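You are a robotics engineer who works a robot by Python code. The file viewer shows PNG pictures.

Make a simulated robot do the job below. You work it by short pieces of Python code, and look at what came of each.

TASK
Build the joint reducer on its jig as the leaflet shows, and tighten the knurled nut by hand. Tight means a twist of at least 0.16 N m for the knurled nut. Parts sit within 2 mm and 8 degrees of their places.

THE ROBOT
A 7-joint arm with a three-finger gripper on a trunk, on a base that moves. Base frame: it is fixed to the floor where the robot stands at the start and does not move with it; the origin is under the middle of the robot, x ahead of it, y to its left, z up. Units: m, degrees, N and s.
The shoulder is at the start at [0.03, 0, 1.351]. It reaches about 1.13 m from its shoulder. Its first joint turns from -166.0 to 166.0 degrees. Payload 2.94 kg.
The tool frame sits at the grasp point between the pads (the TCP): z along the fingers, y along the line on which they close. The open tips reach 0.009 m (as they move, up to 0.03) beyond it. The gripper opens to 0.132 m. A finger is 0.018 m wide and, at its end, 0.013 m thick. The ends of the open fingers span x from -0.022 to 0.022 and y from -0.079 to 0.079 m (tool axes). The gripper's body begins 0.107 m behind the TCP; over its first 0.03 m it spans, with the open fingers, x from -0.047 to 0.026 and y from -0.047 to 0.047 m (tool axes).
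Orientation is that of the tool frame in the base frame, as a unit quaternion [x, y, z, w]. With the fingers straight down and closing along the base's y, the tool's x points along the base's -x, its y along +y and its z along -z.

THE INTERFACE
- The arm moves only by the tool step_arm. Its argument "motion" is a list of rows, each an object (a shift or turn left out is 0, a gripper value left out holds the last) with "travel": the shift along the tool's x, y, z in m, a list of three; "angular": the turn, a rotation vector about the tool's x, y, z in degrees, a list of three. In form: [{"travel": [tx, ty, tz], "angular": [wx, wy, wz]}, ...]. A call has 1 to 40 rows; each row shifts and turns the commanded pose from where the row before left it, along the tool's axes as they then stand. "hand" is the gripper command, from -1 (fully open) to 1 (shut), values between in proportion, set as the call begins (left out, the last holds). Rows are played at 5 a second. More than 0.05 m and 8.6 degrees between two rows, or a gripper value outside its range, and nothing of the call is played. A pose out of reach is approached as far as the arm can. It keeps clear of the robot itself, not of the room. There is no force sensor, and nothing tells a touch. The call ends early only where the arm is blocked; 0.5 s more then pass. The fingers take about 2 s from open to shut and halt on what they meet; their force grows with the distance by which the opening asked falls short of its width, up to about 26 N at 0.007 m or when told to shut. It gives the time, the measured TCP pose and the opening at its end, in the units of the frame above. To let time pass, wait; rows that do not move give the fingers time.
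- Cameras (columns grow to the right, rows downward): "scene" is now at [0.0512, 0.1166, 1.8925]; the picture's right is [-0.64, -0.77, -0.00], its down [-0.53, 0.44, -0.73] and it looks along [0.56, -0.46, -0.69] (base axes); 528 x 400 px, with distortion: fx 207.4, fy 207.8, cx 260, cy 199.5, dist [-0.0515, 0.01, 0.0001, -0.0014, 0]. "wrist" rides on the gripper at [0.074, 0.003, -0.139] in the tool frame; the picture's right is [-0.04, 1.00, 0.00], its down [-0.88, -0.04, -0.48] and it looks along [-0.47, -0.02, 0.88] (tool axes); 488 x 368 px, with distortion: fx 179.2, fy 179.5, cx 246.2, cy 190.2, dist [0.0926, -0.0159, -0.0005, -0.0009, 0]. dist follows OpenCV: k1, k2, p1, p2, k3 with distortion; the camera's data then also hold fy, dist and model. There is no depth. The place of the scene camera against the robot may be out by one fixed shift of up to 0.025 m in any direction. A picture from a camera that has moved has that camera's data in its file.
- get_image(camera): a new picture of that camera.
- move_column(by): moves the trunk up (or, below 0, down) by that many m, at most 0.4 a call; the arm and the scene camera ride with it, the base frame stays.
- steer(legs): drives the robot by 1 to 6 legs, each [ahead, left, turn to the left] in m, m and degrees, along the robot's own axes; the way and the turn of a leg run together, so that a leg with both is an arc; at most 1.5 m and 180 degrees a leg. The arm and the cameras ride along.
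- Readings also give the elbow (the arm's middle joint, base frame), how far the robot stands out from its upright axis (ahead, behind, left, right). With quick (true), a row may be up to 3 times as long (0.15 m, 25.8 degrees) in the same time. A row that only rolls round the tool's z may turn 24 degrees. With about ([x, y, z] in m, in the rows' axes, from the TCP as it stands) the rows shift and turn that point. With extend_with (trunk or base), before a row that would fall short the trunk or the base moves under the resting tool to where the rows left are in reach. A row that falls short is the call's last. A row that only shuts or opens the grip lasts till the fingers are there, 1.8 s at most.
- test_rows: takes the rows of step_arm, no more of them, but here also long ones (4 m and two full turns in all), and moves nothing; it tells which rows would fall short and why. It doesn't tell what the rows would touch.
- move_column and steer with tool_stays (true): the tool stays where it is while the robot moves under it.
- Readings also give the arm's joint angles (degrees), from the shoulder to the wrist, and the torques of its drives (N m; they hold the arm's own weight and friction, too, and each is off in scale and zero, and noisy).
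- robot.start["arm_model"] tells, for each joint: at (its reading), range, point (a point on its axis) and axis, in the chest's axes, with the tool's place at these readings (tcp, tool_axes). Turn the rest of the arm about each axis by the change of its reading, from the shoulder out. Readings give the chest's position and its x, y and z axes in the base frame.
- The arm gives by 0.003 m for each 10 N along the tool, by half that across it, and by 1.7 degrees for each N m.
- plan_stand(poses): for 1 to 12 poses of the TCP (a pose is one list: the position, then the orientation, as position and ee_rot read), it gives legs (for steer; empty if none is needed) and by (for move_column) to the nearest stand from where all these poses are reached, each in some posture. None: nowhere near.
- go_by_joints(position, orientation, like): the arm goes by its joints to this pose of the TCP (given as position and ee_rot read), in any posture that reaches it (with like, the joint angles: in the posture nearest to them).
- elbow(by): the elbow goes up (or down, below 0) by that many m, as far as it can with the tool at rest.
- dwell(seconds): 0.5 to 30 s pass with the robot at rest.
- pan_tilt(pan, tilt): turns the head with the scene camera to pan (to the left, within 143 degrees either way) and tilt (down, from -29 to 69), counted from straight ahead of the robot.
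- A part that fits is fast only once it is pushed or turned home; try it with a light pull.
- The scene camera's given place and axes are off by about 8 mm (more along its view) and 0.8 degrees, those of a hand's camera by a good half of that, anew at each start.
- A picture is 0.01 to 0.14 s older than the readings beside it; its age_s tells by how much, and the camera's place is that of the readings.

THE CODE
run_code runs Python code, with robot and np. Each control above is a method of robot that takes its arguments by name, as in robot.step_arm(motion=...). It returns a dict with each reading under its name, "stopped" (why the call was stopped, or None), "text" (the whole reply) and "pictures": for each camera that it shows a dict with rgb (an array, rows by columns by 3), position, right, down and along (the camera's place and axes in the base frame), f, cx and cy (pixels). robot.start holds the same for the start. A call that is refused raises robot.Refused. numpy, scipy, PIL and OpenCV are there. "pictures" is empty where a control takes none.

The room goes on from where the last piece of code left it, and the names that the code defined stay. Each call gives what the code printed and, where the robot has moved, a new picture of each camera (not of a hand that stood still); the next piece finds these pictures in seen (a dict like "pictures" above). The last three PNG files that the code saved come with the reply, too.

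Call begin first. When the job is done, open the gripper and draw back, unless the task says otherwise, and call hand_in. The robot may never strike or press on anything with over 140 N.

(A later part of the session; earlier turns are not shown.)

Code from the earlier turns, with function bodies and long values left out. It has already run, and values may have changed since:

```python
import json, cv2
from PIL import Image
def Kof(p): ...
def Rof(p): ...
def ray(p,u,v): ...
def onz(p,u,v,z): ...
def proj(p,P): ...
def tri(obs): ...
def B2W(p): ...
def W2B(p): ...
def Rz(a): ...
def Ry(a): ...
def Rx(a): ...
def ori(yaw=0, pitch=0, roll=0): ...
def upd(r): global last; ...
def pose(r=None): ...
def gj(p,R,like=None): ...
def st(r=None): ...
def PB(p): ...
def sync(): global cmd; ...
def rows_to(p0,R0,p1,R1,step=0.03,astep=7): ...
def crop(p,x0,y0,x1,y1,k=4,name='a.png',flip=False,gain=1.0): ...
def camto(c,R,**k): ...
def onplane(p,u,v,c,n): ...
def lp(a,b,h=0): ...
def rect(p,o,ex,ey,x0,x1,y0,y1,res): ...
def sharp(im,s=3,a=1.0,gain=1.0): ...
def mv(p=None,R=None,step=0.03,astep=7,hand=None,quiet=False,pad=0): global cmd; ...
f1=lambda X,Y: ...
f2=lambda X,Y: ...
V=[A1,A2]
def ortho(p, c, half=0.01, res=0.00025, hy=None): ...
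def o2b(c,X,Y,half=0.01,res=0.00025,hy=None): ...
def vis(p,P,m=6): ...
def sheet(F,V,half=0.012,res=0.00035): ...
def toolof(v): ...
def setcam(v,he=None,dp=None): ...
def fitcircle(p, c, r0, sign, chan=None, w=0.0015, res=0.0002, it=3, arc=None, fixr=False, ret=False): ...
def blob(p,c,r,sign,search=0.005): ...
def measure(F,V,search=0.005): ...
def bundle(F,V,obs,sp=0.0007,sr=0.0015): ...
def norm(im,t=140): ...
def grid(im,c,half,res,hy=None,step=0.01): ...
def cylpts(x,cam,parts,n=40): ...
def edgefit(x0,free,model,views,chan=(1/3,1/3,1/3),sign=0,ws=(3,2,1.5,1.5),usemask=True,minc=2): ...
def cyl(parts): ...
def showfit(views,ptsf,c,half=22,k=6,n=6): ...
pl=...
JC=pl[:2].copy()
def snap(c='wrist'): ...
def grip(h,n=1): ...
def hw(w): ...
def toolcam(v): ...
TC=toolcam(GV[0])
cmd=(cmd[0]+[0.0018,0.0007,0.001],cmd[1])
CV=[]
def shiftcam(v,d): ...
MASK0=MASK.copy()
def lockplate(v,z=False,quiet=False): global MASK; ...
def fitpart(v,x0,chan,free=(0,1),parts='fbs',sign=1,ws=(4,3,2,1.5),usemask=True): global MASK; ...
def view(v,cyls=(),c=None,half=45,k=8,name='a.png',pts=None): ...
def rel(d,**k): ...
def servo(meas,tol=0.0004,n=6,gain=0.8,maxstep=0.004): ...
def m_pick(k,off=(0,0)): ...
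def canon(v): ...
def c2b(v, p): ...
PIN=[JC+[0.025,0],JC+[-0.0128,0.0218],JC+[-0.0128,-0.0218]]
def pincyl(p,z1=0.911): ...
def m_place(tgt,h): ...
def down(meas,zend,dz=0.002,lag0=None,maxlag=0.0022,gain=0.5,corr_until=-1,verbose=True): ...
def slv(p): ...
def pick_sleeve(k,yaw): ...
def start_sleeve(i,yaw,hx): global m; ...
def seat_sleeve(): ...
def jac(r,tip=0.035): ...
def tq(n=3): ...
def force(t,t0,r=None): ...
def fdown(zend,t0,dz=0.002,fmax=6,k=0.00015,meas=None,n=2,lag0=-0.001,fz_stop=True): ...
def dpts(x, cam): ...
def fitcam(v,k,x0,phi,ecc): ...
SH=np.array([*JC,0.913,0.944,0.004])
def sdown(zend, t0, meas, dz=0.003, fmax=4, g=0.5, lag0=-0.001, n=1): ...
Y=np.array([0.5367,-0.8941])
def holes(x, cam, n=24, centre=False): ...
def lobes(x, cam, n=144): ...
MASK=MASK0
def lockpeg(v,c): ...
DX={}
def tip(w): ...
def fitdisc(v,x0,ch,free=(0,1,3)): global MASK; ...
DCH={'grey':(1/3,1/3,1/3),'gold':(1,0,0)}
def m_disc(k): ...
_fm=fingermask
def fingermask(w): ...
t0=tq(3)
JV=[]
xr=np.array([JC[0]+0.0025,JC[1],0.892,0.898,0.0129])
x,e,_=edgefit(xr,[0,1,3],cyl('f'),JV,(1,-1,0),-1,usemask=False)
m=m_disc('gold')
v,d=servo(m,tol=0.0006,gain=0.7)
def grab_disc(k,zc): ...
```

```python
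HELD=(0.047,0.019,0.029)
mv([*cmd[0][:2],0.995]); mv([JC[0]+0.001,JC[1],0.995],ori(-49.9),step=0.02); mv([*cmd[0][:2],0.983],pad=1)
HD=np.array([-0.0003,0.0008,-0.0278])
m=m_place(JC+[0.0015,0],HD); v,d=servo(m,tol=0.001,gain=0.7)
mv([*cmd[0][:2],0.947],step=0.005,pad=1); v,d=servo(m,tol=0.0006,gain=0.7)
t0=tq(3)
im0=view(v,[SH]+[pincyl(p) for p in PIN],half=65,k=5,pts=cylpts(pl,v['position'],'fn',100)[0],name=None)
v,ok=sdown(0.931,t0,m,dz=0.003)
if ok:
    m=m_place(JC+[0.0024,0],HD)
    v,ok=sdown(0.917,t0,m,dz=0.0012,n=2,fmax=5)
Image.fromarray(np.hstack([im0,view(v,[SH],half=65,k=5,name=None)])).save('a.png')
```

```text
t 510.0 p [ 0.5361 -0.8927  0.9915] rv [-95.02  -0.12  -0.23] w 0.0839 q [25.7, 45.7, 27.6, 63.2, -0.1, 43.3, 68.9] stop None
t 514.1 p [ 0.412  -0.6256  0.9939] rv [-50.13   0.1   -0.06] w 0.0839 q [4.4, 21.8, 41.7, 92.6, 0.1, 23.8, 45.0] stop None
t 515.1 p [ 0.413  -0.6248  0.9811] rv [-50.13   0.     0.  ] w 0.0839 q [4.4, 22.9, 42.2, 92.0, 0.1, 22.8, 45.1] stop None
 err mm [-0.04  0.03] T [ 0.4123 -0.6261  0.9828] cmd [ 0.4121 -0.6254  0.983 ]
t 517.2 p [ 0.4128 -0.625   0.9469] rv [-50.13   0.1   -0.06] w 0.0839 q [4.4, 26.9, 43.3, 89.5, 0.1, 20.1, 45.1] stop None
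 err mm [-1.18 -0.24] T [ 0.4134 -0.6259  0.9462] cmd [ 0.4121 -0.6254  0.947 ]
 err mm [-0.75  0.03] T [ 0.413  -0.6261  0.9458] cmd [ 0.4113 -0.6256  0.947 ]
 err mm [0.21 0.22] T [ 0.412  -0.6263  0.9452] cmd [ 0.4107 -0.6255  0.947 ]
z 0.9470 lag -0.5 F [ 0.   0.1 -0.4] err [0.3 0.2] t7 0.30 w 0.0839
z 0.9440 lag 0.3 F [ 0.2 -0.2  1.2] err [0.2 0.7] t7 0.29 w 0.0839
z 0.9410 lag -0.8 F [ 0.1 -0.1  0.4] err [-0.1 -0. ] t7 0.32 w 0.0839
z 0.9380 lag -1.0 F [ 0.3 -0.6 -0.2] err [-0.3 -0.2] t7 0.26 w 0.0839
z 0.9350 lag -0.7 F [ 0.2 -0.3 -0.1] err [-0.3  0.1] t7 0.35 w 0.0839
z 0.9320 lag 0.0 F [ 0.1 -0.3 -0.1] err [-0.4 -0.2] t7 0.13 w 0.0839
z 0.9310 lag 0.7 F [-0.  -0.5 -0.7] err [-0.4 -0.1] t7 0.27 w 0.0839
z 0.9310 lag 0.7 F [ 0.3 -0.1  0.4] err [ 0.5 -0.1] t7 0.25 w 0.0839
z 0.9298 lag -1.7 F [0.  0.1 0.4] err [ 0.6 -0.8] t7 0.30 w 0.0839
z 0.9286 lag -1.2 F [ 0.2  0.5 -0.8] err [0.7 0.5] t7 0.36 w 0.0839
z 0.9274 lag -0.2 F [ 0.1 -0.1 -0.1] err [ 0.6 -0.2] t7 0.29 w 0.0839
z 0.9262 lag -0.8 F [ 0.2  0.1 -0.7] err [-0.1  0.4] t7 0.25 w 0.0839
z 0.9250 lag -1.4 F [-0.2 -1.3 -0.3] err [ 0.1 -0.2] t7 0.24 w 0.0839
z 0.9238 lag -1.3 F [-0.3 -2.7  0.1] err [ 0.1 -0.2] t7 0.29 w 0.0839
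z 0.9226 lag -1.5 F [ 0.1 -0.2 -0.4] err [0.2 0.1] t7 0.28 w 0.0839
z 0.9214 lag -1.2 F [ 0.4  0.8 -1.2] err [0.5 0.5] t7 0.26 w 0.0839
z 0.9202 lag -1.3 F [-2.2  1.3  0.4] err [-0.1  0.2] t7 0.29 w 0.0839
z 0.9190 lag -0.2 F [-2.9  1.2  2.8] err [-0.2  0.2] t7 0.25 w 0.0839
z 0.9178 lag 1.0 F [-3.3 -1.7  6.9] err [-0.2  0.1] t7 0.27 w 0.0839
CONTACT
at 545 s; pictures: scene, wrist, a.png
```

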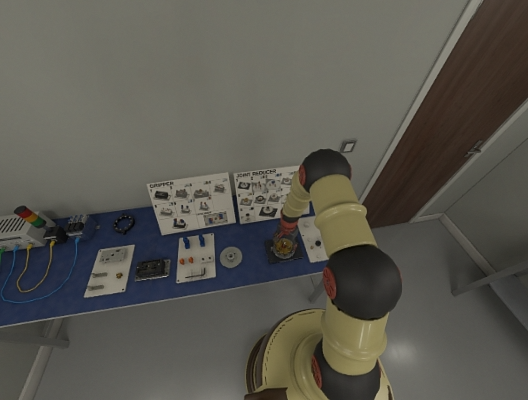

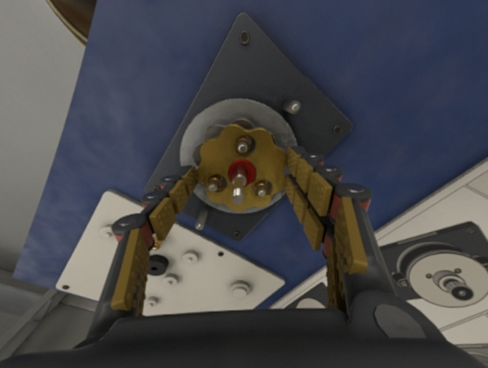

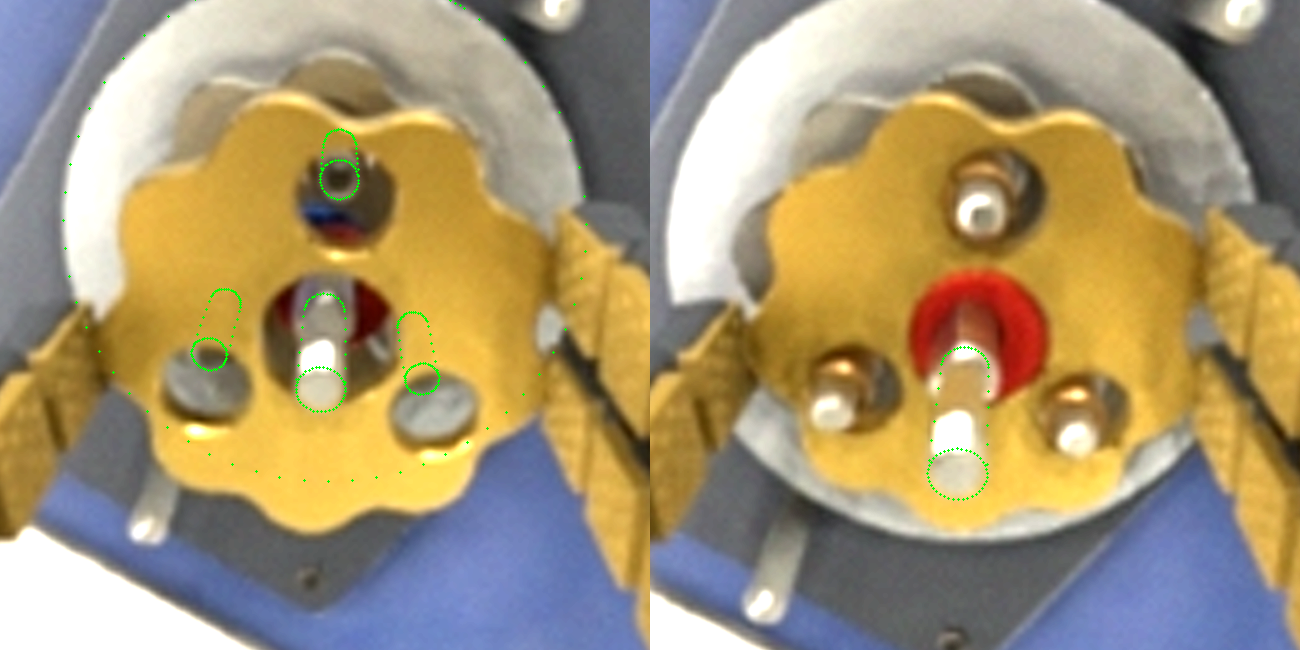

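```python
rel([-0.0004,0,0.0015],quiet=True)
grip(hw(0.094),2); HELD=None
mv([*cmd[0][:2],0.94],step=0.005); mv([*cmd[0][:2],1.0],step=0.015,pad=1)
JV=[]
for p,yaw in [([0.411,-0.66,0.99],-90),([0.44,-0.625,0.99],0),([0.39,-0.625,0.99],0),([0.41,-0.58,0.99],90)]:
    mv(p,ori(yaw),astep=8,pad=1); v=snap(); lockplate(v); JV.append(v)
LGo=np.array([JC[0]+0.0025,JC[1],0.892,0.8985,np.radians(20)/100,0.0402,0.0023,-0.0002])
x,e,_=edgefit(LGo,[0,1,3,4],lobes,JV,(1,0,-1),-1,usemask=False);print(x,x[:2]-JC,np.degrees(x[4]*100),e)
Image.fromarray(np.hstack([view(v,pts=lobes(x,v['position'])[0],c=[*JC,0.89],half=55,k=3,name=None) for v in JV])).save('a.png')
ims=[]
for dl in (0.068,-0.068):
    im=np.hstack([norm(ortho(v,[JC[0],JC[1]+dl,0.908],0.012,0.00012),90) for v in JV+CV[:2]+[V[14]]]); im=np.ascontiguousarray(im)
    for a in range(7): cv2.circle(im,(100+200*a,100),33,(0,255,0),1)
    ims.append(im)
Image.fromarray(np.vstack(ims)).save('b.png')
```

```text
t 548.4 p [ 0.4129 -0.624   0.939 ] rv [-50.13   0.04  -0.16] w 0.0946 q [4.3, 28.0, 43.6, 88.8, -0.1, 19.4, 45.4] stop None
t 550.0 p [ 0.4131 -0.6257  0.9978] rv [-50.13   0.2   -0.12] w 0.0946 q [4.4, 21.4, 41.5, 92.7, -0.1, 24.3, 45.2] stop None
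t 551.6 p [ 0.4135 -0.6598  0.9881] rv [-90.18   0.05  -0.25] w 0.0946 q [8.2, 23.0, 41.6, 91.3, 0.2, 24.1, 81.2] stop None
lock [-0.2527 -0.2959  0.    ] 0.1 80
t 554.5 p [ 0.4423 -0.623   0.9865] rv [ 0.06 -0.11  0.01] w 0.0946 q [4.0, 25.4, 40.4, 88.1, 0.1, 25.8, -4.7] stop None
lock [ 0.718  -1.4486  0.    ] 0.19 80
t 555.9 p [ 0.3924 -0.6248  0.9892] rv [ 0.06 -0.11  0.01] w 0.0946 q [4.5, 20.1, 43.3, 94.9, 0.1, 21.3, -5.1] stop None
lock [1.1775 0.013  0.    ] 0.2 80
t 558.7 p [ 0.4127 -0.578   0.9889] rv [89.89  0.29  0.38] w 0.0946 q [-0.9, 22.1, 42.2, 92.5, -0.6, 23.3, -89.1] stop None
lock [ 0.5227 -2.0578  0.    ] 0.1 80
[ 0.4138 -0.6251  0.892   0.8992  0.0035  0.0402  0.0023 -0.0002] [0.0027 0.0002] 19.968100805724465 0.2029132628646967
at 559 s; pictures: scene, wrist, a.png, b.png
```

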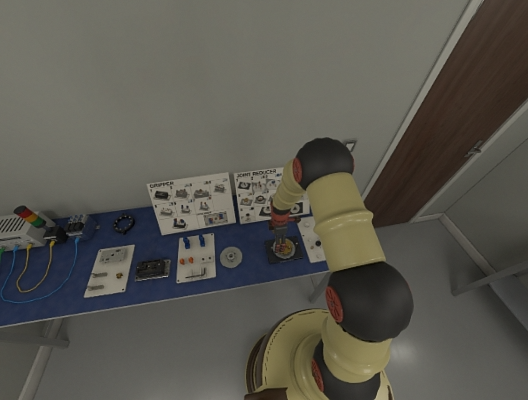

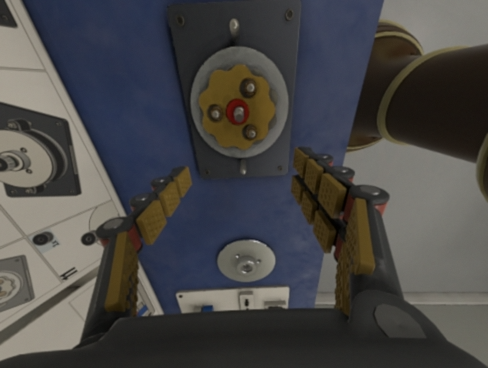

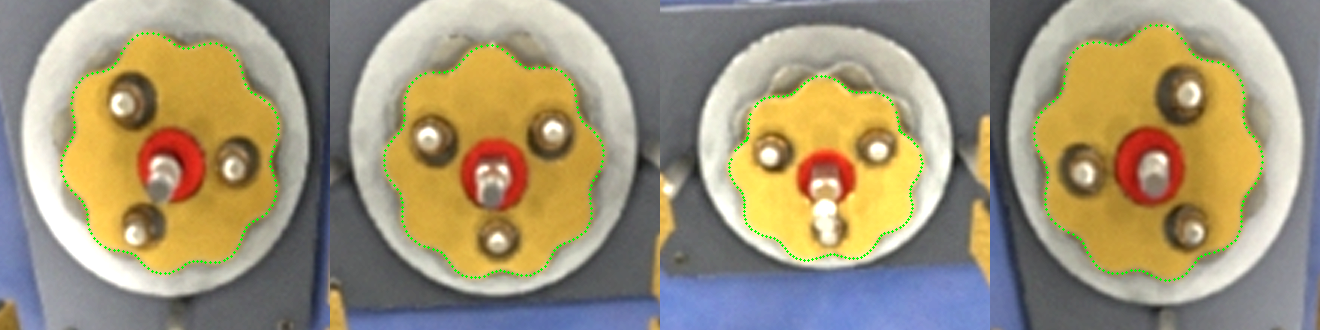

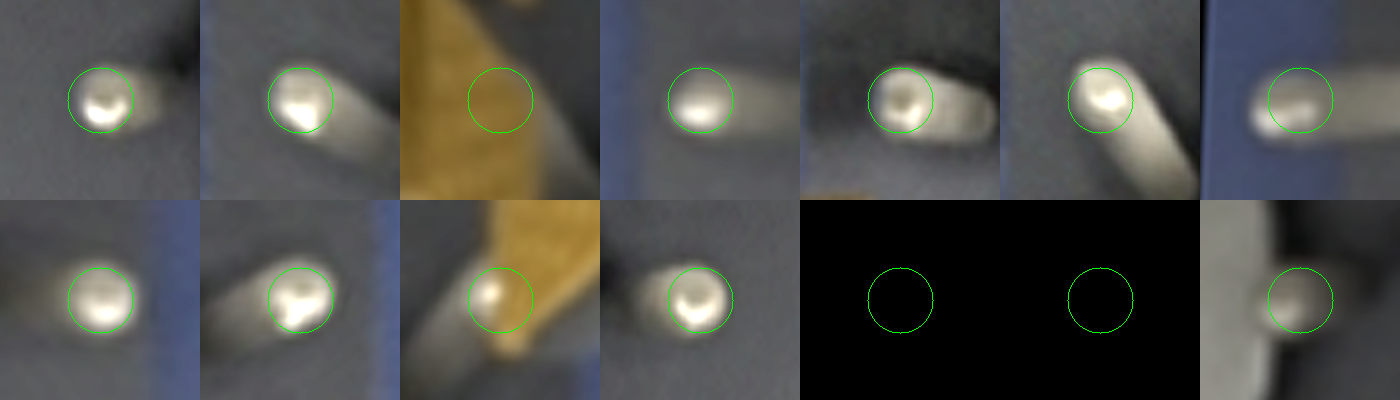

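```python
mv([0.38,-0.58,1.12],ori(0),astep=8)
r=upd(robot.steer(legs=[[0,0.80,0],[0.05,0,0]])); print(r['text']); sync(); st()
print(W2B([*r['robot x, y, heading'][:2],0]))
S2=snap('scene'); W=snap()
crop(S2,150,130,370,300,5,gain=1.3)
```

```text
t 561.6 p [ 0.3807 -0.5799  1.119 ] rv [-0.17 -0.03 -0.23] w 0.0946 q [-0.7, 6.6, 37.4, 102.2, -0.1, 33.5, 0.4] stop None
time: 567.7
position: [0.4734, 0.1337, 1.1193]
ee_rot: [0.104, 0.995, -0.001, 0.0]
grip_width: 0.0946
joint angles: [-0.8, 6.5, 37.4, 102.4, -0.1, 33.5, 0.2]
joint torques: [2.26, -23.36, -19.79, -8.96, -0.08, -0.11, 0.29]
elbow: [0.2096, 0.1861, 1.7083]
trunk travel left (down, up): [-0.419, 0.121]
robot x, y, heading: [-0.027, 0.2367, -12.8]
stands out: [0.563, 0.284, 0.276, 0.27]
chest position: [-0.0196, 0.2382, 1.3546]
chest axes: [[0.976, -0.2178, -0.0044], [0.2177, 0.976, -0.001], [0.0046, 0.0, 1.0]]
head pan, tilt: [-9.9, 50.1]
t 567.7 p [0.432  0.2353 1.1193] rv [ 0.87 -0.01 -0.11] w 0.0946 q [-0.8, 6.5, 37.4, 102.4, -0.1, 33.5, 0.2] stop None
[-0.0788  0.2248  0.    ]
at 568 s; pictures: scene, wrist, a.png
```

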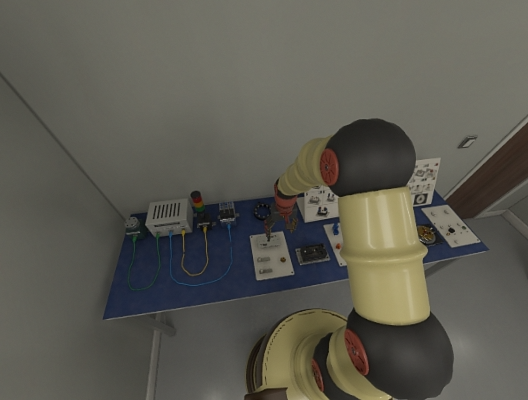

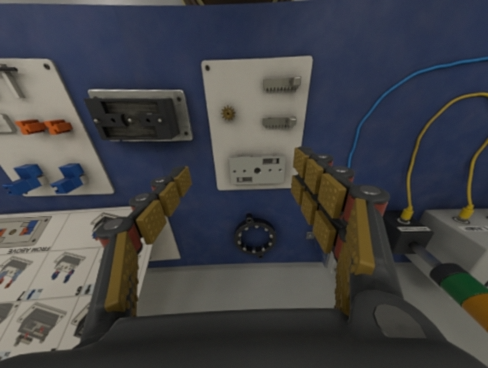

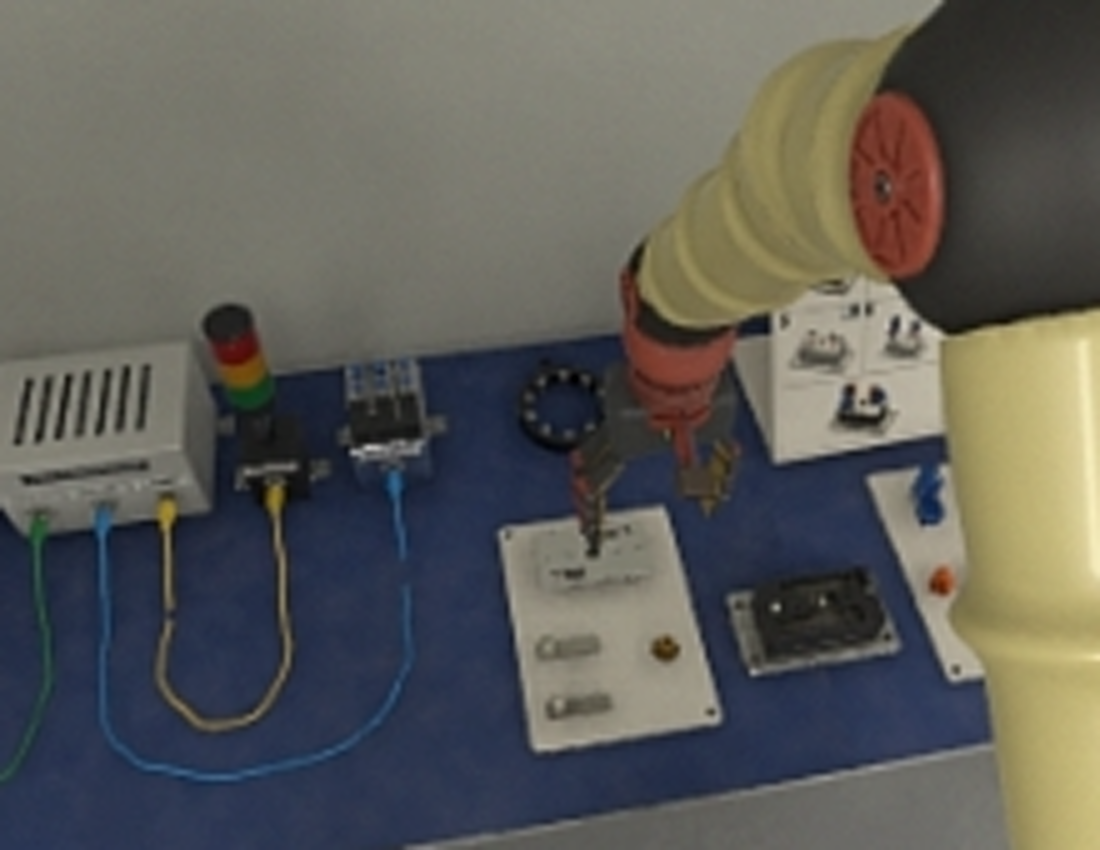

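```python
print(onz(W,255,238,0.878),onz(W,255,265,0.86),onz(W,308,236,0.86),onz(W,178,258,0.86))
RC=onz(W,255,238,0.878)
print(robot.test_rows(motion=[dict(travel=(cmd[1].T@(np.array([RC[0],RC[1],0.88])-cmd[0])).tolist())])['text'])
grip(-1)
RV=[]
for p in [[RC[0]-0.08,RC[1],1.0],[RC[0],RC[1]-0.02,0.98]]:
    mv(p,ori(0),pad=1); RV.append(snap())
Image.fromarray(np.hstack([norm(ortho(v,[*RC[:2],0.878],0.09,0.0003),60) for v in RV])).save('a.png')
```

```text
[0.7186 0.259  0.878 ] [0.8463 0.2592 0.86  ] [0.732  0.4104 0.86  ] [0.8033 0.0272 0.86  ]
every row is in reach
t 571.0 p [0.6371 0.258  0.9974] rv [-0.29  0.11 -0.01] w 0.132 q [-2.3, 42.0, 29.5, 67.0, 0.0, 41.4, 2.7] stop None
t 572.3 p [0.7167 0.2392 0.9793] rv [-0.29  0.11 -0.01] w 0.132 q [-0.6, 56.3, 21.8, 51.6, 0.0, 50.2, 1.0] stop None
at 572 s; pictures: scene, wrist, a.png
```

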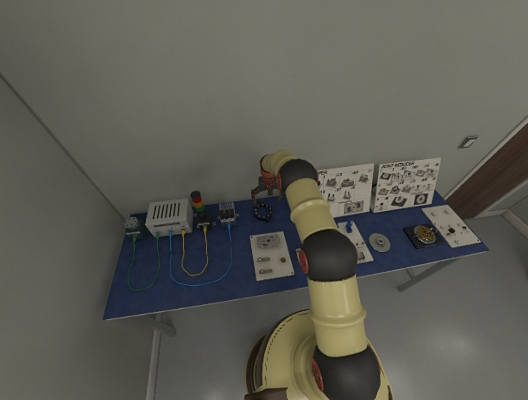

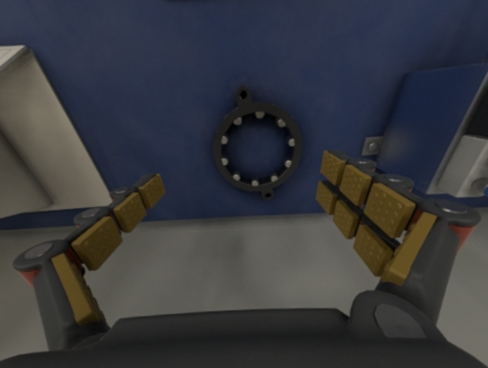

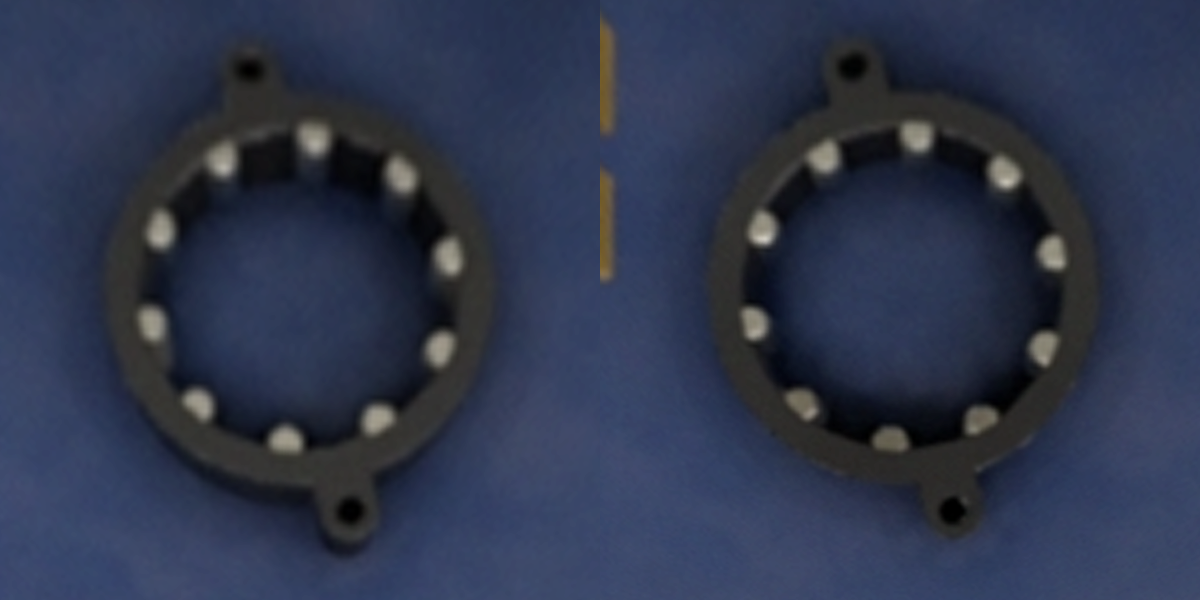

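```python
mv([0.60,0.25,0.97],ori(0,25),pad=1); RV.append(snap())
mv([0.72,0.20,0.97],ori(-70),astep=8,pad=1); RV.append(snap())
mv([0.72,0.26,0.97],ori(60),astep=8,pad=1); RV.append(snap())
def rpins(x,cam,n=10):
    # x: cx,cy,z,earang/100,R,r,Rear,rh
    Ps=[];Ts=[];Ns=[]
    for k in range(10):
        b=x[3]*100+np.radians(18+36*k); a=b+np.radians(np.arange(n)*360/n)
        N=np.stack([np.cos(a),np.sin(a),0*a],1);T=np.stack([-np.sin(a),np.cos(a),0*a],1)
        Ps.append(np.array([x[0]+x[4]*np.cos(b),x[1]+x[4]*np.sin(b),x[2]])+N*x[5]);Ts.append(T);Ns.append(N)
    return np.vstack(Ps),np.vstack(Ts),np.vstack(Ns)
def ears(x,cam,n=20):
    Ps=[];Ts=[];Ns=[]
    for k in range(2):
        b=x[3]*100+np.pi*k; a=np.radians(np.arange(n)*360/n)
        N=np.stack([np.cos(a),np.sin(a),0*a],1);T=np.stack([-np.sin(a),np.cos(a),0*a],1)
        Ps.append(np.array([x[0]+x[6]*np.cos(b),x[1]+x[6]*np.sin(b),x[2]])+N*x[7]);Ts.append(T);Ns.append(N)
    return np.vstack(Ps),np.vstack(Ts),np.vstack(Ns)
x0=[RC[0]+0.003,RC[1]-0.001,0.879,np.radians(12.7)/100,0.0457,0.0042,0.068,0.0044]
RX,e,_=edgefit(x0,range(6),rpins,RV,(1/3,1/3,1/3),-1,ws=(3,3,2,1.5,1.5));print(RX,np.degrees(RX[3]*100),e)
y,e,_=edgefit(RX,[0,1,3,6,7],ears,RV,(1/3,1/3,1/3),1,ws=(2,1.5,1.5),minc=1);print(y,np.degrees(y[3]*100),e)
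xo,e,_=edgefit([*RX[:2],0.861,RX[2],0.058],range(5),lambda x,c:cylpts(x,c,'fb',100),RV,(-1,0,1),1,ws=(3,2,1.5,1.5),minc=1);print(xo,e)
ims=[]
for v in RV:
    u,w=np.round(proj(v,[*RX[:2],0.87])[0]).astype(int);k=3;half=70
    im=cv2.warpAffine(v['rgb'],np.array([[k,0,-k*(u-half)],[0,k,-k*(w-half)]],float),(2*half*k,2*half*k),flags=cv2.INTER_CUBIC)
    ims.append(np.clip(255*(im/255.)**0.6*1.3,0,255).astype(np.uint8))
ims.append(showfit([RV[1]],lambda v:np.vstack([rpins(RX,0)[0],ears(RX,0)[0],cylpts(xo,v['position'],'fnb',100)[0]]),[*RX[:2],0.87],70,3,1))
Image.fromarray(np.vstack([np.hstack(ims[:3]),np.hstack(ims[3:])])).save('a.png')
```

```text
t 574.2 p [0.6023 0.2512 0.9685] rv [ -0.03 -24.99   0.02] w 0.132 q [-2.3, 19.7, 60.6, 72.1, -22.6, 2.6, 24.8] stop None
t 576.9 p [0.721  0.1993 0.9671] rv [-70.07   0.25  -0.07] w 0.132 q [2.3, 54.8, 33.3, 39.4, 0.2, 52.3, 67.9] stop None
t 580.9 p [0.7209 0.2596 0.9693] rv [60.08  0.41 -0.07] w 0.132 q [-2.4, 55.3, 31.5, 41.0, -0.3, 51.9, -57.3] stop None
[0.7207 0.258  0.8814 0.0022 0.045  0.0043 0.068  0.0044] 12.826886657406256 0.4128394975274178
[0.7206 0.258  0.8814 0.0022 0.045  0.0043 0.067  0.0038] 12.715046574118976 0.3267784519131418
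[0.7208 0.2581 0.8613 0.8821 0.0574] 0.3923046907664765
at 581 s; pictures: scene, wrist, a.png
```

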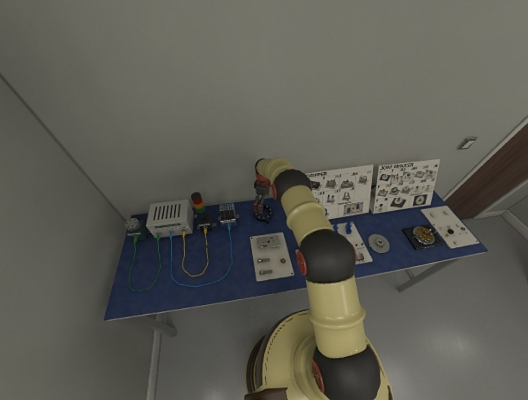

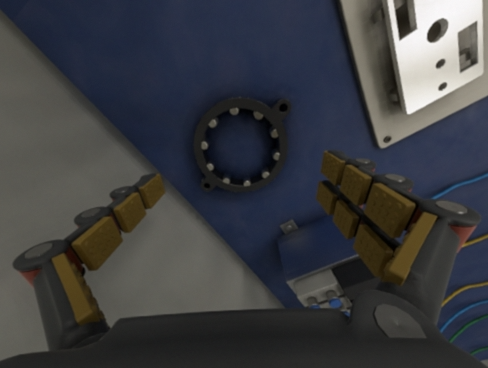

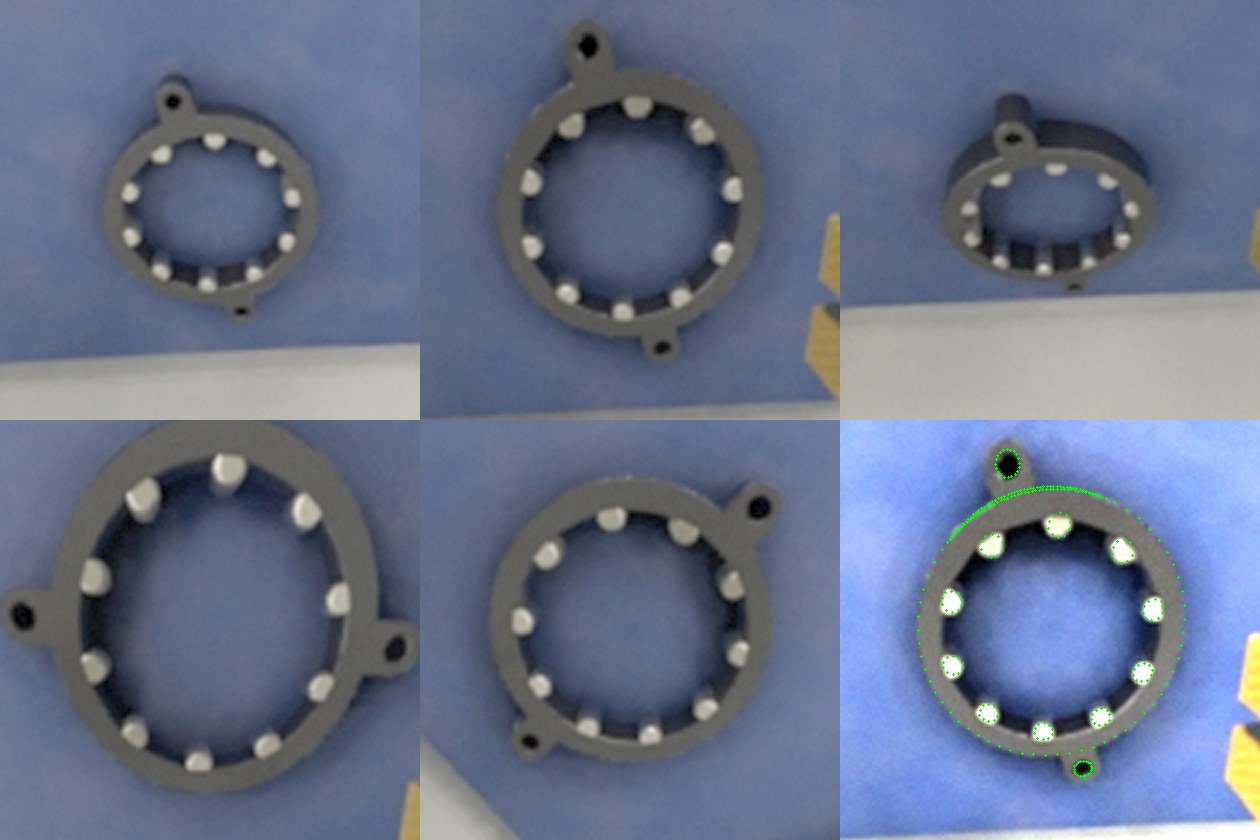

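```python
def fitring(v,x0,free=(0,1,3)):
    global MASK
    MASK=fingermask(v['w']) if v['w']<0.125 else MASK0
    x,e,dbg=edgefit(x0,free,rpins,[v],(1/3,1/3,1/3),-1,ws=(3,2,1.5,1.5)); MASK=MASK0; return x,e
def m_ring(v):
    x,e=fitring(v,RX); m_ring.x=x; m_ring.e=e
    return x[:2]-(v['T'][0]+v['T'][1]@[0,0.0005,0.0])[:2]
mv([*RX[:2],0.95],ori(12.8),astep=8); mv([*RX[:2],0.905],step=0.015,pad=1)
v,d=servo(m_ring,tol=0.001,gain=0.7); assert np.linalg.norm(d)<0.002
mv([*cmd[0][:2],0.884],step=0.005,pad=1)
v,d=servo(m_ring,tol=0.0007,gain=0.7); print(np.degrees(m_ring.x[3]*100),m_ring.e)
view(v,pts=np.vstack([rpins(m_ring.x,0)[0],ears(m_ring.x,0)[0]]),c=[*RX[:2],0.88],half=110,k=4)
```

```text
t 582.5 p [0.7211 0.2592 0.9482] rv [12.8   0.23 -0.11] w 0.132 q [-2.2, 57.0, 31.1, 40.1, -0.2, 51.7, -10.3] stop None
t 583.5 p [0.7212 0.2591 0.9041] rv [13.14  0.46  0.  ] w 0.132 q [-2.2, 62.3, 30.1, 37.4, -0.2, 50.1, -10.6] stop None
 err mm [-1.78 -1.72] T [0.7227 0.2598 0.9031] cmd [0.7207 0.258  0.905 ]
 err mm [-1.05 -0.89] T [0.7216 0.2586 0.9033] cmd [0.7195 0.2568 0.905 ]
 err mm [0.71 0.98] T [0.7204 0.2569 0.905 ] cmd [0.7188 0.2562 0.905 ]
 err mm [ 0.14 -0.22] T [0.7203 0.2577 0.9047] cmd [0.7192 0.2569 0.905 ]
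t 586.5 p [0.72   0.2581 0.8837] rv [13.14  0.34 -0.11] w 0.132 q [-2.1, 64.2, 30.0, 36.7, -0.2, 49.0, -10.7] stop None
 err mm [1.84 0.36] T [0.7187 0.2579 0.8847] cmd [0.7192 0.2569 0.884 ]
 err mm [0.57 0.49] T [0.7212 0.2576 0.885 ] cmd [0.7205 0.2572 0.884 ]
 err mm [0.61 0.59] T [0.7213 0.2576 0.8852] cmd [0.7209 0.2575 0.884 ]
 err mm [-1.29 -1.04] T [0.7222 0.2589 0.8831] cmd [0.7214 0.2579 0.884 ]
 err mm [-0.32  0.39] T [0.7209 0.2573 0.8834] cmd [0.7205 0.2572 0.884 ]
12.931285747816665 0.3113158000612879
at 589 s; pictures: scene, wrist, a.png
```

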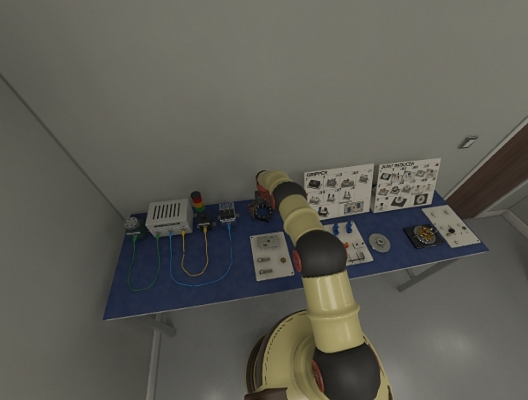

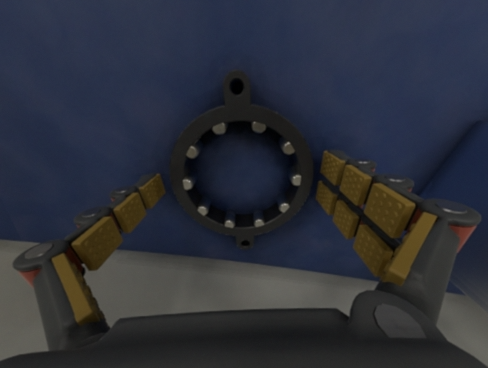

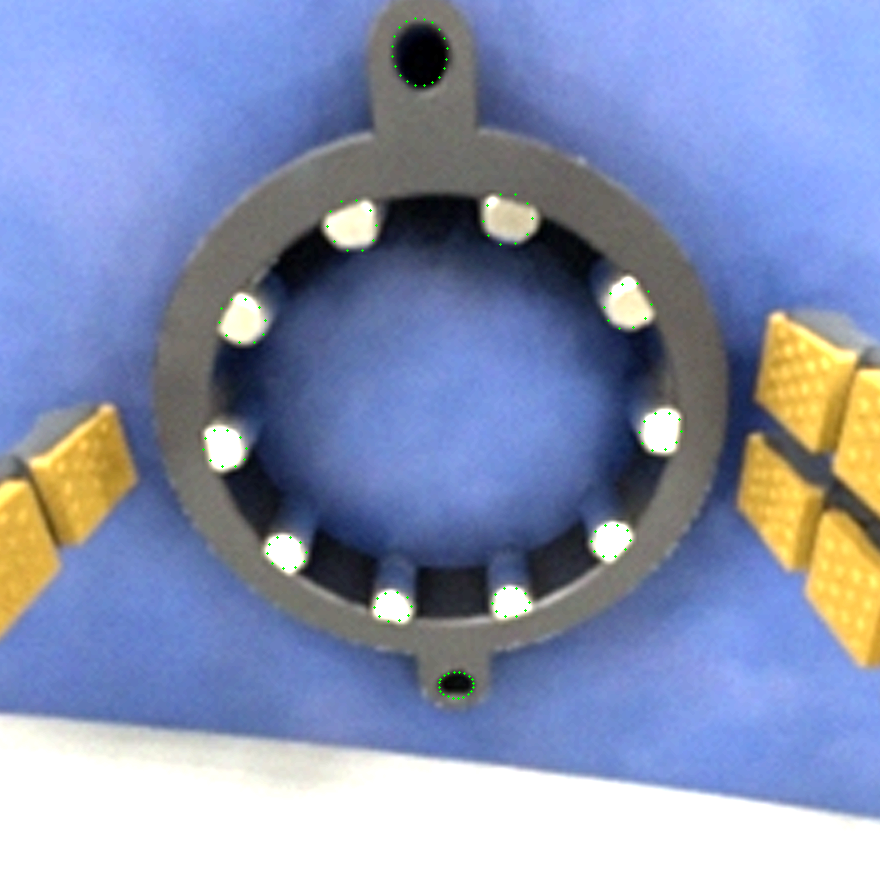

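```python
mv([*cmd[0][:2],0.881],pad=1); v,d=servo(m_ring,tol=0.0007,gain=0.6); t0=tq(2)
print(grip(hw(0.103),4)); upd(robot.dwell(seconds=0.5)); v0=snap(); z=np.mean([v['T'][0][2],v['tool'][0][2],v0['T'][0][2],v0['tool'][0][2]]); print(z,force(tq(2),t0))
h0,e=fitring(canon(v0),[0,0.0005,RX[2]-z,0,*RX[4:]]);print(h0,np.degrees(h0[3]*100),e)
rel([0,0,0.012],step=0.003); rel([0,0,0.03],step=0.01,pad=1); print(force(tq(2),t0))
v1=snap();h1,e=fitring(canon(v1),h0,free=(0,1,2,3));print(h1,np.degrees(h1[3]*100),e)
Image.fromarray(np.hstack([view(canon(v),pts=np.vstack([rpins(h0,0)[0],ears(h0,0)[0]]),c=[0,0,0],half=115,k=3,name=None) for v in (v0,v1)])).save('a.png')
```

```text
t 589.3 p [0.7203 0.256  0.8809] rv [13.14  0.34 -0.11] w 0.132 q [-2.1, 64.9, 29.6, 36.2, -0.2, 49.2, -10.7] stop None
 err mm [-0.79  0.04] T [0.7213 0.2563 0.8794] cmd [0.7205 0.2572 0.881 ]
 err mm [-0.71 -0.03] T [0.7213 0.2563 0.8795] cmd [0.72   0.2572 0.881 ]
 err mm [ 0.05 -0.24] T [0.7199 0.2576 0.8784] cmd [0.7196 0.2572 0.881 ]
0.1152
0.8793424910436958 [-0.0217  0.002   0.79  ]
[-0.0001  0.0003  0.0021  0.      0.045   0.0043  0.068   0.0044] 0.21146472054223445 0.2757988263905071
t 595.7 p [0.7188 0.2569 0.8923] rv [12.57  0.46 -0.23] w 0.1152 q [-2.1, 63.3, 29.9, 37.3, -0.2, 49.4, -10.2] stop None
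t 596.7 p [0.7206 0.2569 0.921 ] rv [12.57  0.46 -0.23] w 0.1152 q [-2.1, 59.7, 30.5, 39.4, -0.2, 50.3, -10.2] stop None
[-0.1147 -0.4094 -2.9071]
[-0.0003  0.0003  0.0025  0.      0.045   0.0043  0.068   0.0044] 0.20033301414877197 0.20928770381015788
at 598 s; pictures: scene, wrist, a.png
```

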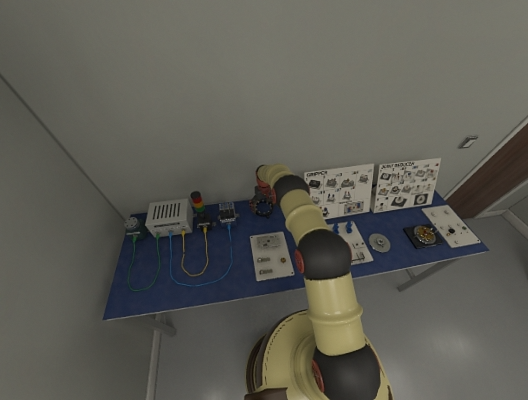

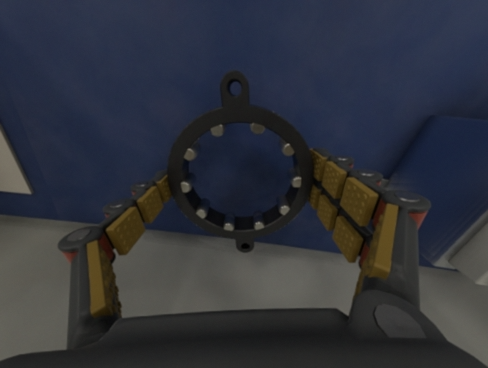

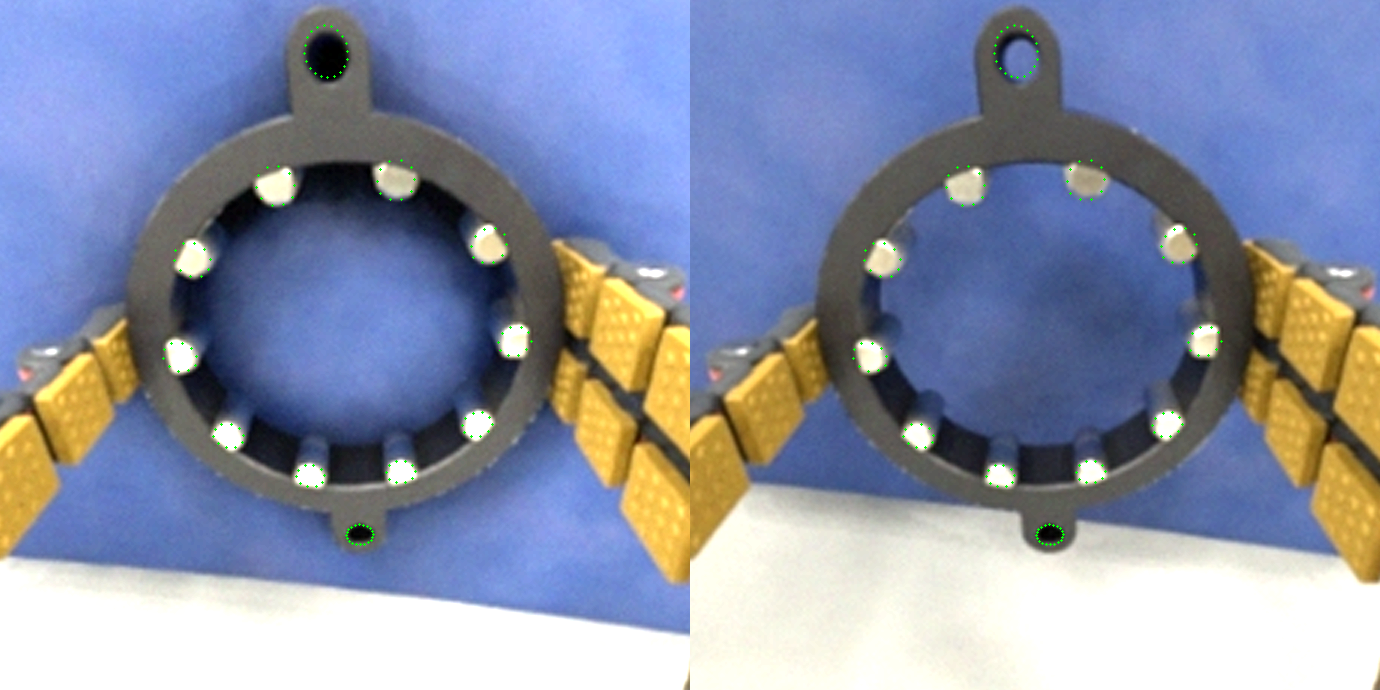

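```python
mv([0.68,0.257,1.08],step=0.02); mv([0.43,0.235,1.10],ori(0),step=0.02)
r=upd(robot.steer(legs=[[-0.05,0,0],[0,-0.82,0]])); sync(); st()
print(W2B([*r['robot x, y, heading'][:2],0]),r['robot x, y, heading'])
v1=snap();h1,e=fitring(canon(v1),h0,free=(0,1,2,3));print(h1,np.degrees(h1[3]*100),e)
```

```text
t 600.7 p [0.6814 0.2564 1.0788] rv [12.57  0.46 -0.23] w 0.1152 q [-2.2, 37.5, 34.2, 53.7, -0.2, 54.5, -10.1] stop None
t 604.7 p [0.4308 0.2343 1.0971] rv [-0.06  0.34 -0.04] w 0.1152 q [-0.7, 0.4, 50.8, 93.7, 0.0, 35.1, 0.9] stop None
t 609.9 p [ 0.384  -0.588   1.0984] rv [-0.06  0.34 -0.04] w 0.1152 q [-0.6, 0.3, 50.7, 93.7, 0.0, 35.2, 0.9] stop None
[-0.1172 -0.5948  0.    ] [-0.2461, -0.554, -12.7]
[-0.0002  0.0004  0.0026  0.      0.045   0.0043  0.068   0.0044] 0.05688550759944942 0.2185571018935269
at 610 s; pictures: scene, wrist
```

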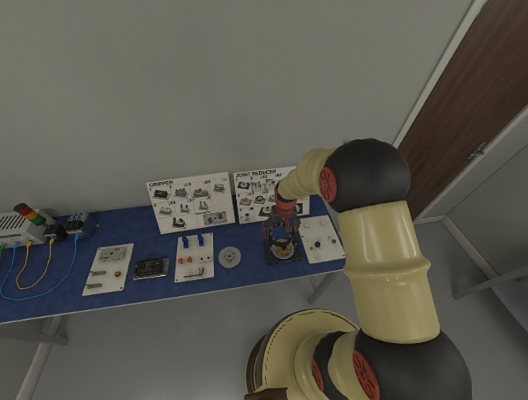

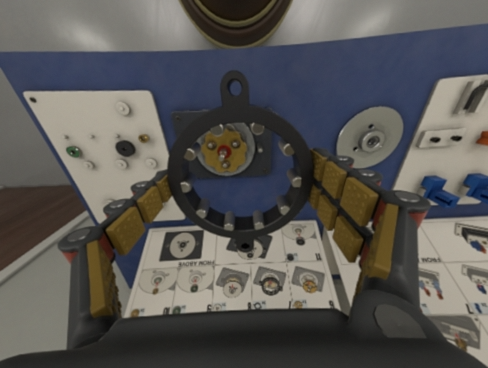

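```python
LGo=x.copy() if len(x)==8 else LGo
print(LGo)
def ringmask(w):
    m=_fm(w); a=np.linspace(0,2*np.pi,60)
    for z in np.linspace(-0.003,0.02,8):
        t=np.zeros_like(m)
        for r,val in [(0.0595,1),(0.0395,0)]:
            cv2.fillPoly(t,[proj(TC,np.stack([r*np.cos(a),r*np.sin(a),0*a+z],1)).astype(np.int32)],val)
        m|=t
    return m
RM=ringmask(0.1152)
def lockgold(v,mask):
    global MASK
    MASK=mask; x,e,dbg=edgefit(LGo,[0,1,4],lobes,[v],(1,0,-1),-1,ws=(4,3,2,1.5))
    y,e2,dbg2=edgefit(x[[0,1,3,3,5,5,5]]*[1,1,1,0,0,0,0]+[0,0,0,x[4]-np.radians(20)/100,0.0254,0.0085,0.013],[0,1,3],holes,[v],(1,0,-1),1,ws=(2,1.5)); MASK=MASK0
    d=np.r_[LGo[:2]-x[:2],0]; shiftcam(v,d)
    v['info']='shift %s dyaw %.2f e %.2f n %d | holes %s %.2f'%((d[:2]*1000).round(1),np.degrees((x[4]-LGo[4])*100),e,len(dbg[0][1]),((y[:2]-x[:2])*1000).round(1),np.degrees(y[3]*100))
    return x
HRg=np.array([-0.0002,0.0004,-0.0188])
def m_rp(v):
    lockgold(v,RM); print('   ',v['info'],'tool yaw %.2f'%np.degrees(np.arctan2(-v['T'][1][1,0],-v['T'][1][0,0]))); return JC-c2b(v,HRg)[:2]
mv([JC[0],JC[1],1.05],ori(90),astep=6); mv([*JC,0.975],step=0.015,pad=1)
v,d=servo(m_rp,tol=0.001,gain=0.7)
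mv([*cmd[0][:2],0.938],step=0.006,pad=1)
v,d=servo(m_rp,tol=0.0005,gain=0.7)
DOW=[np.array([JC[0],JC[1]+sg*0.0675,0.875,0.909,0.004]) for sg in (1,-1)]
view(v,DOW,pts=lobes(LGo,v['position'])[0],c=v['T'][0],half=110,k=4)
```

```text
[ 0.4138 -0.6251  0.892   0.8992  0.0035  0.0402  0.0023 -0.0002]
t 613.5 p [ 0.4104 -0.6263  1.05  ] rv [90.05  0.07 -0.09] w 0.1152 q [3.7, 8.2, 51.2, 88.6, -0.1, 31.7, -93.5] stop None
t 615.2 p [ 0.4112 -0.6246  0.9768] rv [89.89 -0.02 -0.16] w 0.1152 q [3.6, 15.9, 54.2, 84.6, -0.2, 25.0, -93.2] stop None
    shift [-0.4 -0.1] dyaw 0.16 e 0.11 n 88 | holes [-0.3  0. ] 0.15 tool yaw 89.95
 err mm [0.42 1.14] T [ 0.411  -0.6263  0.9766] cmd [ 0.4111 -0.6254  0.975 ]
    shift [-2.1 -0.1] dyaw -0.21 e 0.19 n 86 | holes [-0.3 -0.2] 0.45 tool yaw 89.89
 err mm [0.03 0.42] T [ 0.4114 -0.6256  0.9758] cmd [ 0.4114 -0.6246  0.975 ]
t 617.4 p [ 0.4136 -0.6246  0.9388] rv [89.89  0.07 -0.09] w 0.1152 q [3.6, 20.5, 55.3, 81.8, -0.2, 22.1, -93.1] stop None
    shift [0.6 0.5] dyaw 0.21 e 0.10 n 88 | holes [-0.1  0.7] 0.52 tool yaw 90.04
 err mm [-0.94  0.21] T [ 0.4124 -0.6254  0.9374] cmd [ 0.4114 -0.6246  0.938 ]
    shift [-0.9 -0. ] dyaw 0.05 e 0.19 n 88 | holes [-0.3  0.1] 0.38 tool yaw 89.92
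 err mm [0.81 0.68] T [ 0.4106 -0.6258  0.9385] cmd [ 0.4107 -0.6244  0.938 ]
    shift [-0.1  0.6] dyaw 0.11 e 0.18 n 87 | holes [-0.3  0.2] 0.32 tool yaw 90.07
 err mm [-0.29 -1.02] T [ 0.4118 -0.6241  0.9376] cmd [ 0.4113 -0.624   0.938 ]
    shift [-0.7 -0. ] dyaw 0.01 e 0.20 n 88 | holes [-0.4  0.4] 0.33 tool yaw 89.97
 err mm [ 0.14 -0.08] T [ 0.4113 -0.6251  0.9378] cmd [ 0.4111 -0.6247  0.938 ]
at 619 s; pictures: scene, wrist, a.png
```

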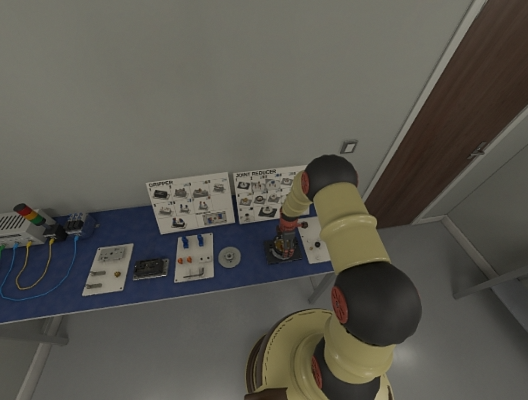

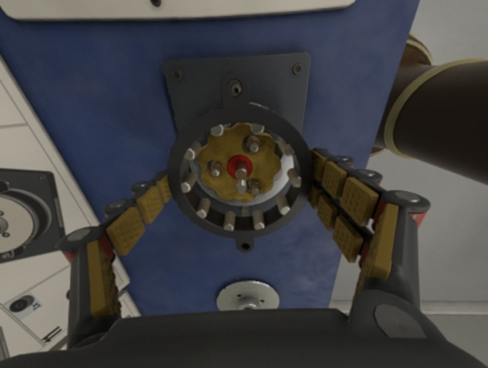

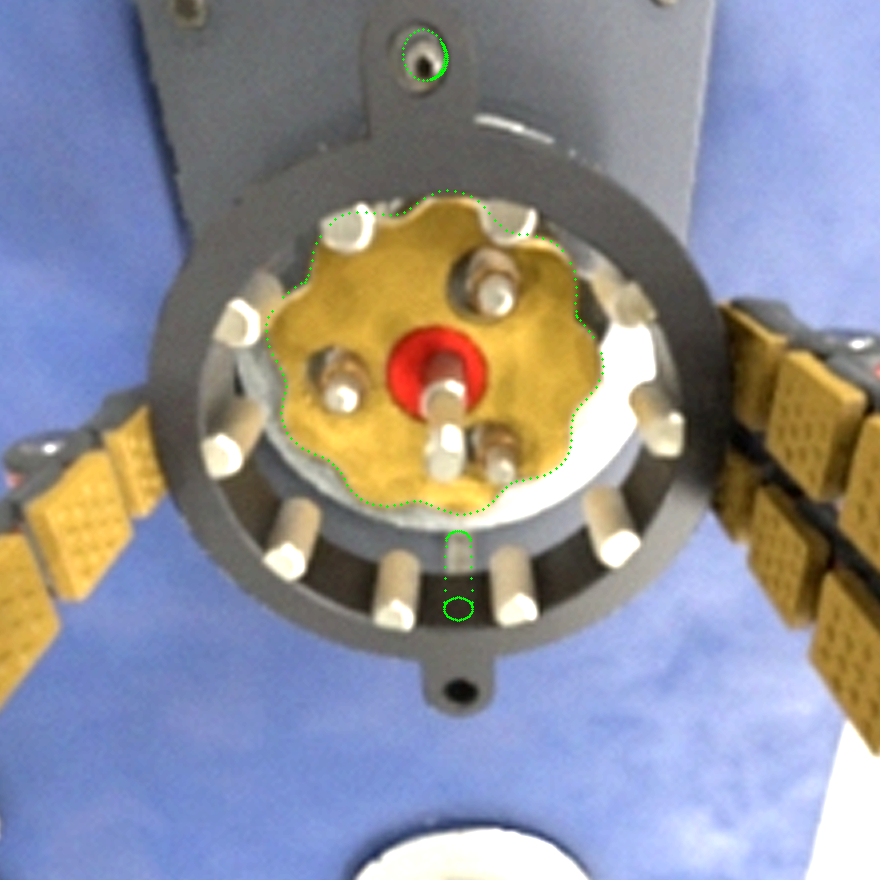

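```python
def m_rq(v):
    lockgold(v,RM); return JC+[0.0001,0]-c2b(v,HRg)[:2]
mv(None,ori(90.1),quiet=True)
t0=tq(3)
v,ok=sdown(0.900,t0,m_rq,dz=0.0015,n=2,fmax=6)
view(v,DOW,c=v['T'][0],half=110,k=4)
```

```text
z 0.9380 lag 1.1 F [-0.2  0.2 -0.1] err [ 0.3 -0. ] t7 0.37 w 0.1152
z 0.9365 lag 1.1 F [-0.1  0.7 -0.9] err [-0.  0.] t7 0.31 w 0.1152
z 0.9350 lag 0.5 F [-0.   0.3 -1.1] err [ 0.1 -0.4] t7 0.27 w 0.1152
z 0.9335 lag 1.8 F [-0.   0.3 -0.3] err [0.2 0.9] t7 0.23 w 0.1152
z 0.9320 lag 1.4 F [ 0.   0.7 -0.4] err [-0.9 -0.5] t7 0.33 w 0.1152
z 0.9305 lag 1.2 F [ 0.1 -0.2 -0.6] err [ 0.3 -0.1] t7 0.31 w 0.1152
z 0.9290 lag 1.1 F [ 0.   0.5 -1.3] err [0.6 0.7] t7 0.32 w 0.1152
z 0.9275 lag 0.9 F [-1.6  1.9  2.3] err [ 0.2 -1.2] t7 0.30 w 0.1152
z 0.9260 lag 1.1 F [-0.   0.5 -0.9] err [ 0.4 -0.2] t7 0.29 w 0.1152
z 0.9245 lag 0.9 F [-1.6  2.2 -1.1] err [ 0.2 -0.1] t7 0.41 w 0.1152
z 0.9230 lag 1.7 F [-0.2  0.7 -0.8] err [ 0.4 -0.3] t7 0.42 w 0.1152
z 0.9215 lag 1.2 F [ 0.2  1.5 -0.8] err [ 0.5 -0.5] t7 0.30 w 0.1152
z 0.9200 lag 1.8 F [-2.   1.9 -0.1] err [ 0.4 -1.1] t7 0.30 w 0.1152
z 0.9185 lag 1.7 F [-0.1  0.6 -0.9] err [ 0.5 -0.7] t7 0.38 w 0.1152
z 0.9170 lag 1.2 F [-1.9  1.2 -0.9] err [ 0.3 -0.7] t7 0.27 w 0.1152
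z 0.9155 lag 0.9 F [-2.3  1.8 -0.4] err [ 0.3 -0.3] t7 0.32 w 0.1152
z 0.9140 lag 1.8 F [-2.7  1.   0.2] err [ 0.2 -0.4] t7 0.28 w 0.1152
z 0.9125 lag 0.9 F [-0.2  0.8 -0.1] err [0.4 0.1] t7 0.37 w 0.1152
z 0.9110 lag 0.1 F [-2.   1.5  0.9] err [0.2 0.6] t7 0.42 w 0.1152
z 0.9095 lag 1.6 F [0.1 0.5 0.3] err [0.2 0.6] t7 0.33 w 0.1152
z 0.9080 lag 0.3 F [ 0.3  1.3 -0.4] err [ 0.5 -0.5] t7 0.37 w 0.1152
z 0.9065 lag 0.9 F [ 0.3  0.6 -0.1] err [0.2 0.5] t7 0.21 w 0.1152
z 0.9050 lag 0.4 F [ 0.4  0.8 -0.5] err [0.1 0.6] t7 0.25 w 0.1152
z 0.9035 lag 1.9 F [ 0.8  1.1 -0.6] err [0.3 0.3] t7 0.44 w 0.1152
z 0.9020 lag 1.7 F [ 0.4 -2.2 -0.3] err [ 2.6 -8.3] t7 0.41 w 0.1152
z 0.9005 lag 1.4 F [ 0.3  0.4 -0.3] err [0.3 0.3] t7 0.23 w 0.1152
z 0.9000 lag 2.1 F [-1.3 -1.7  0.7] err [-0.3  0.4] t7 0.34 w 0.1152
at 663 s; pictures: scene, wrist, a.png
```

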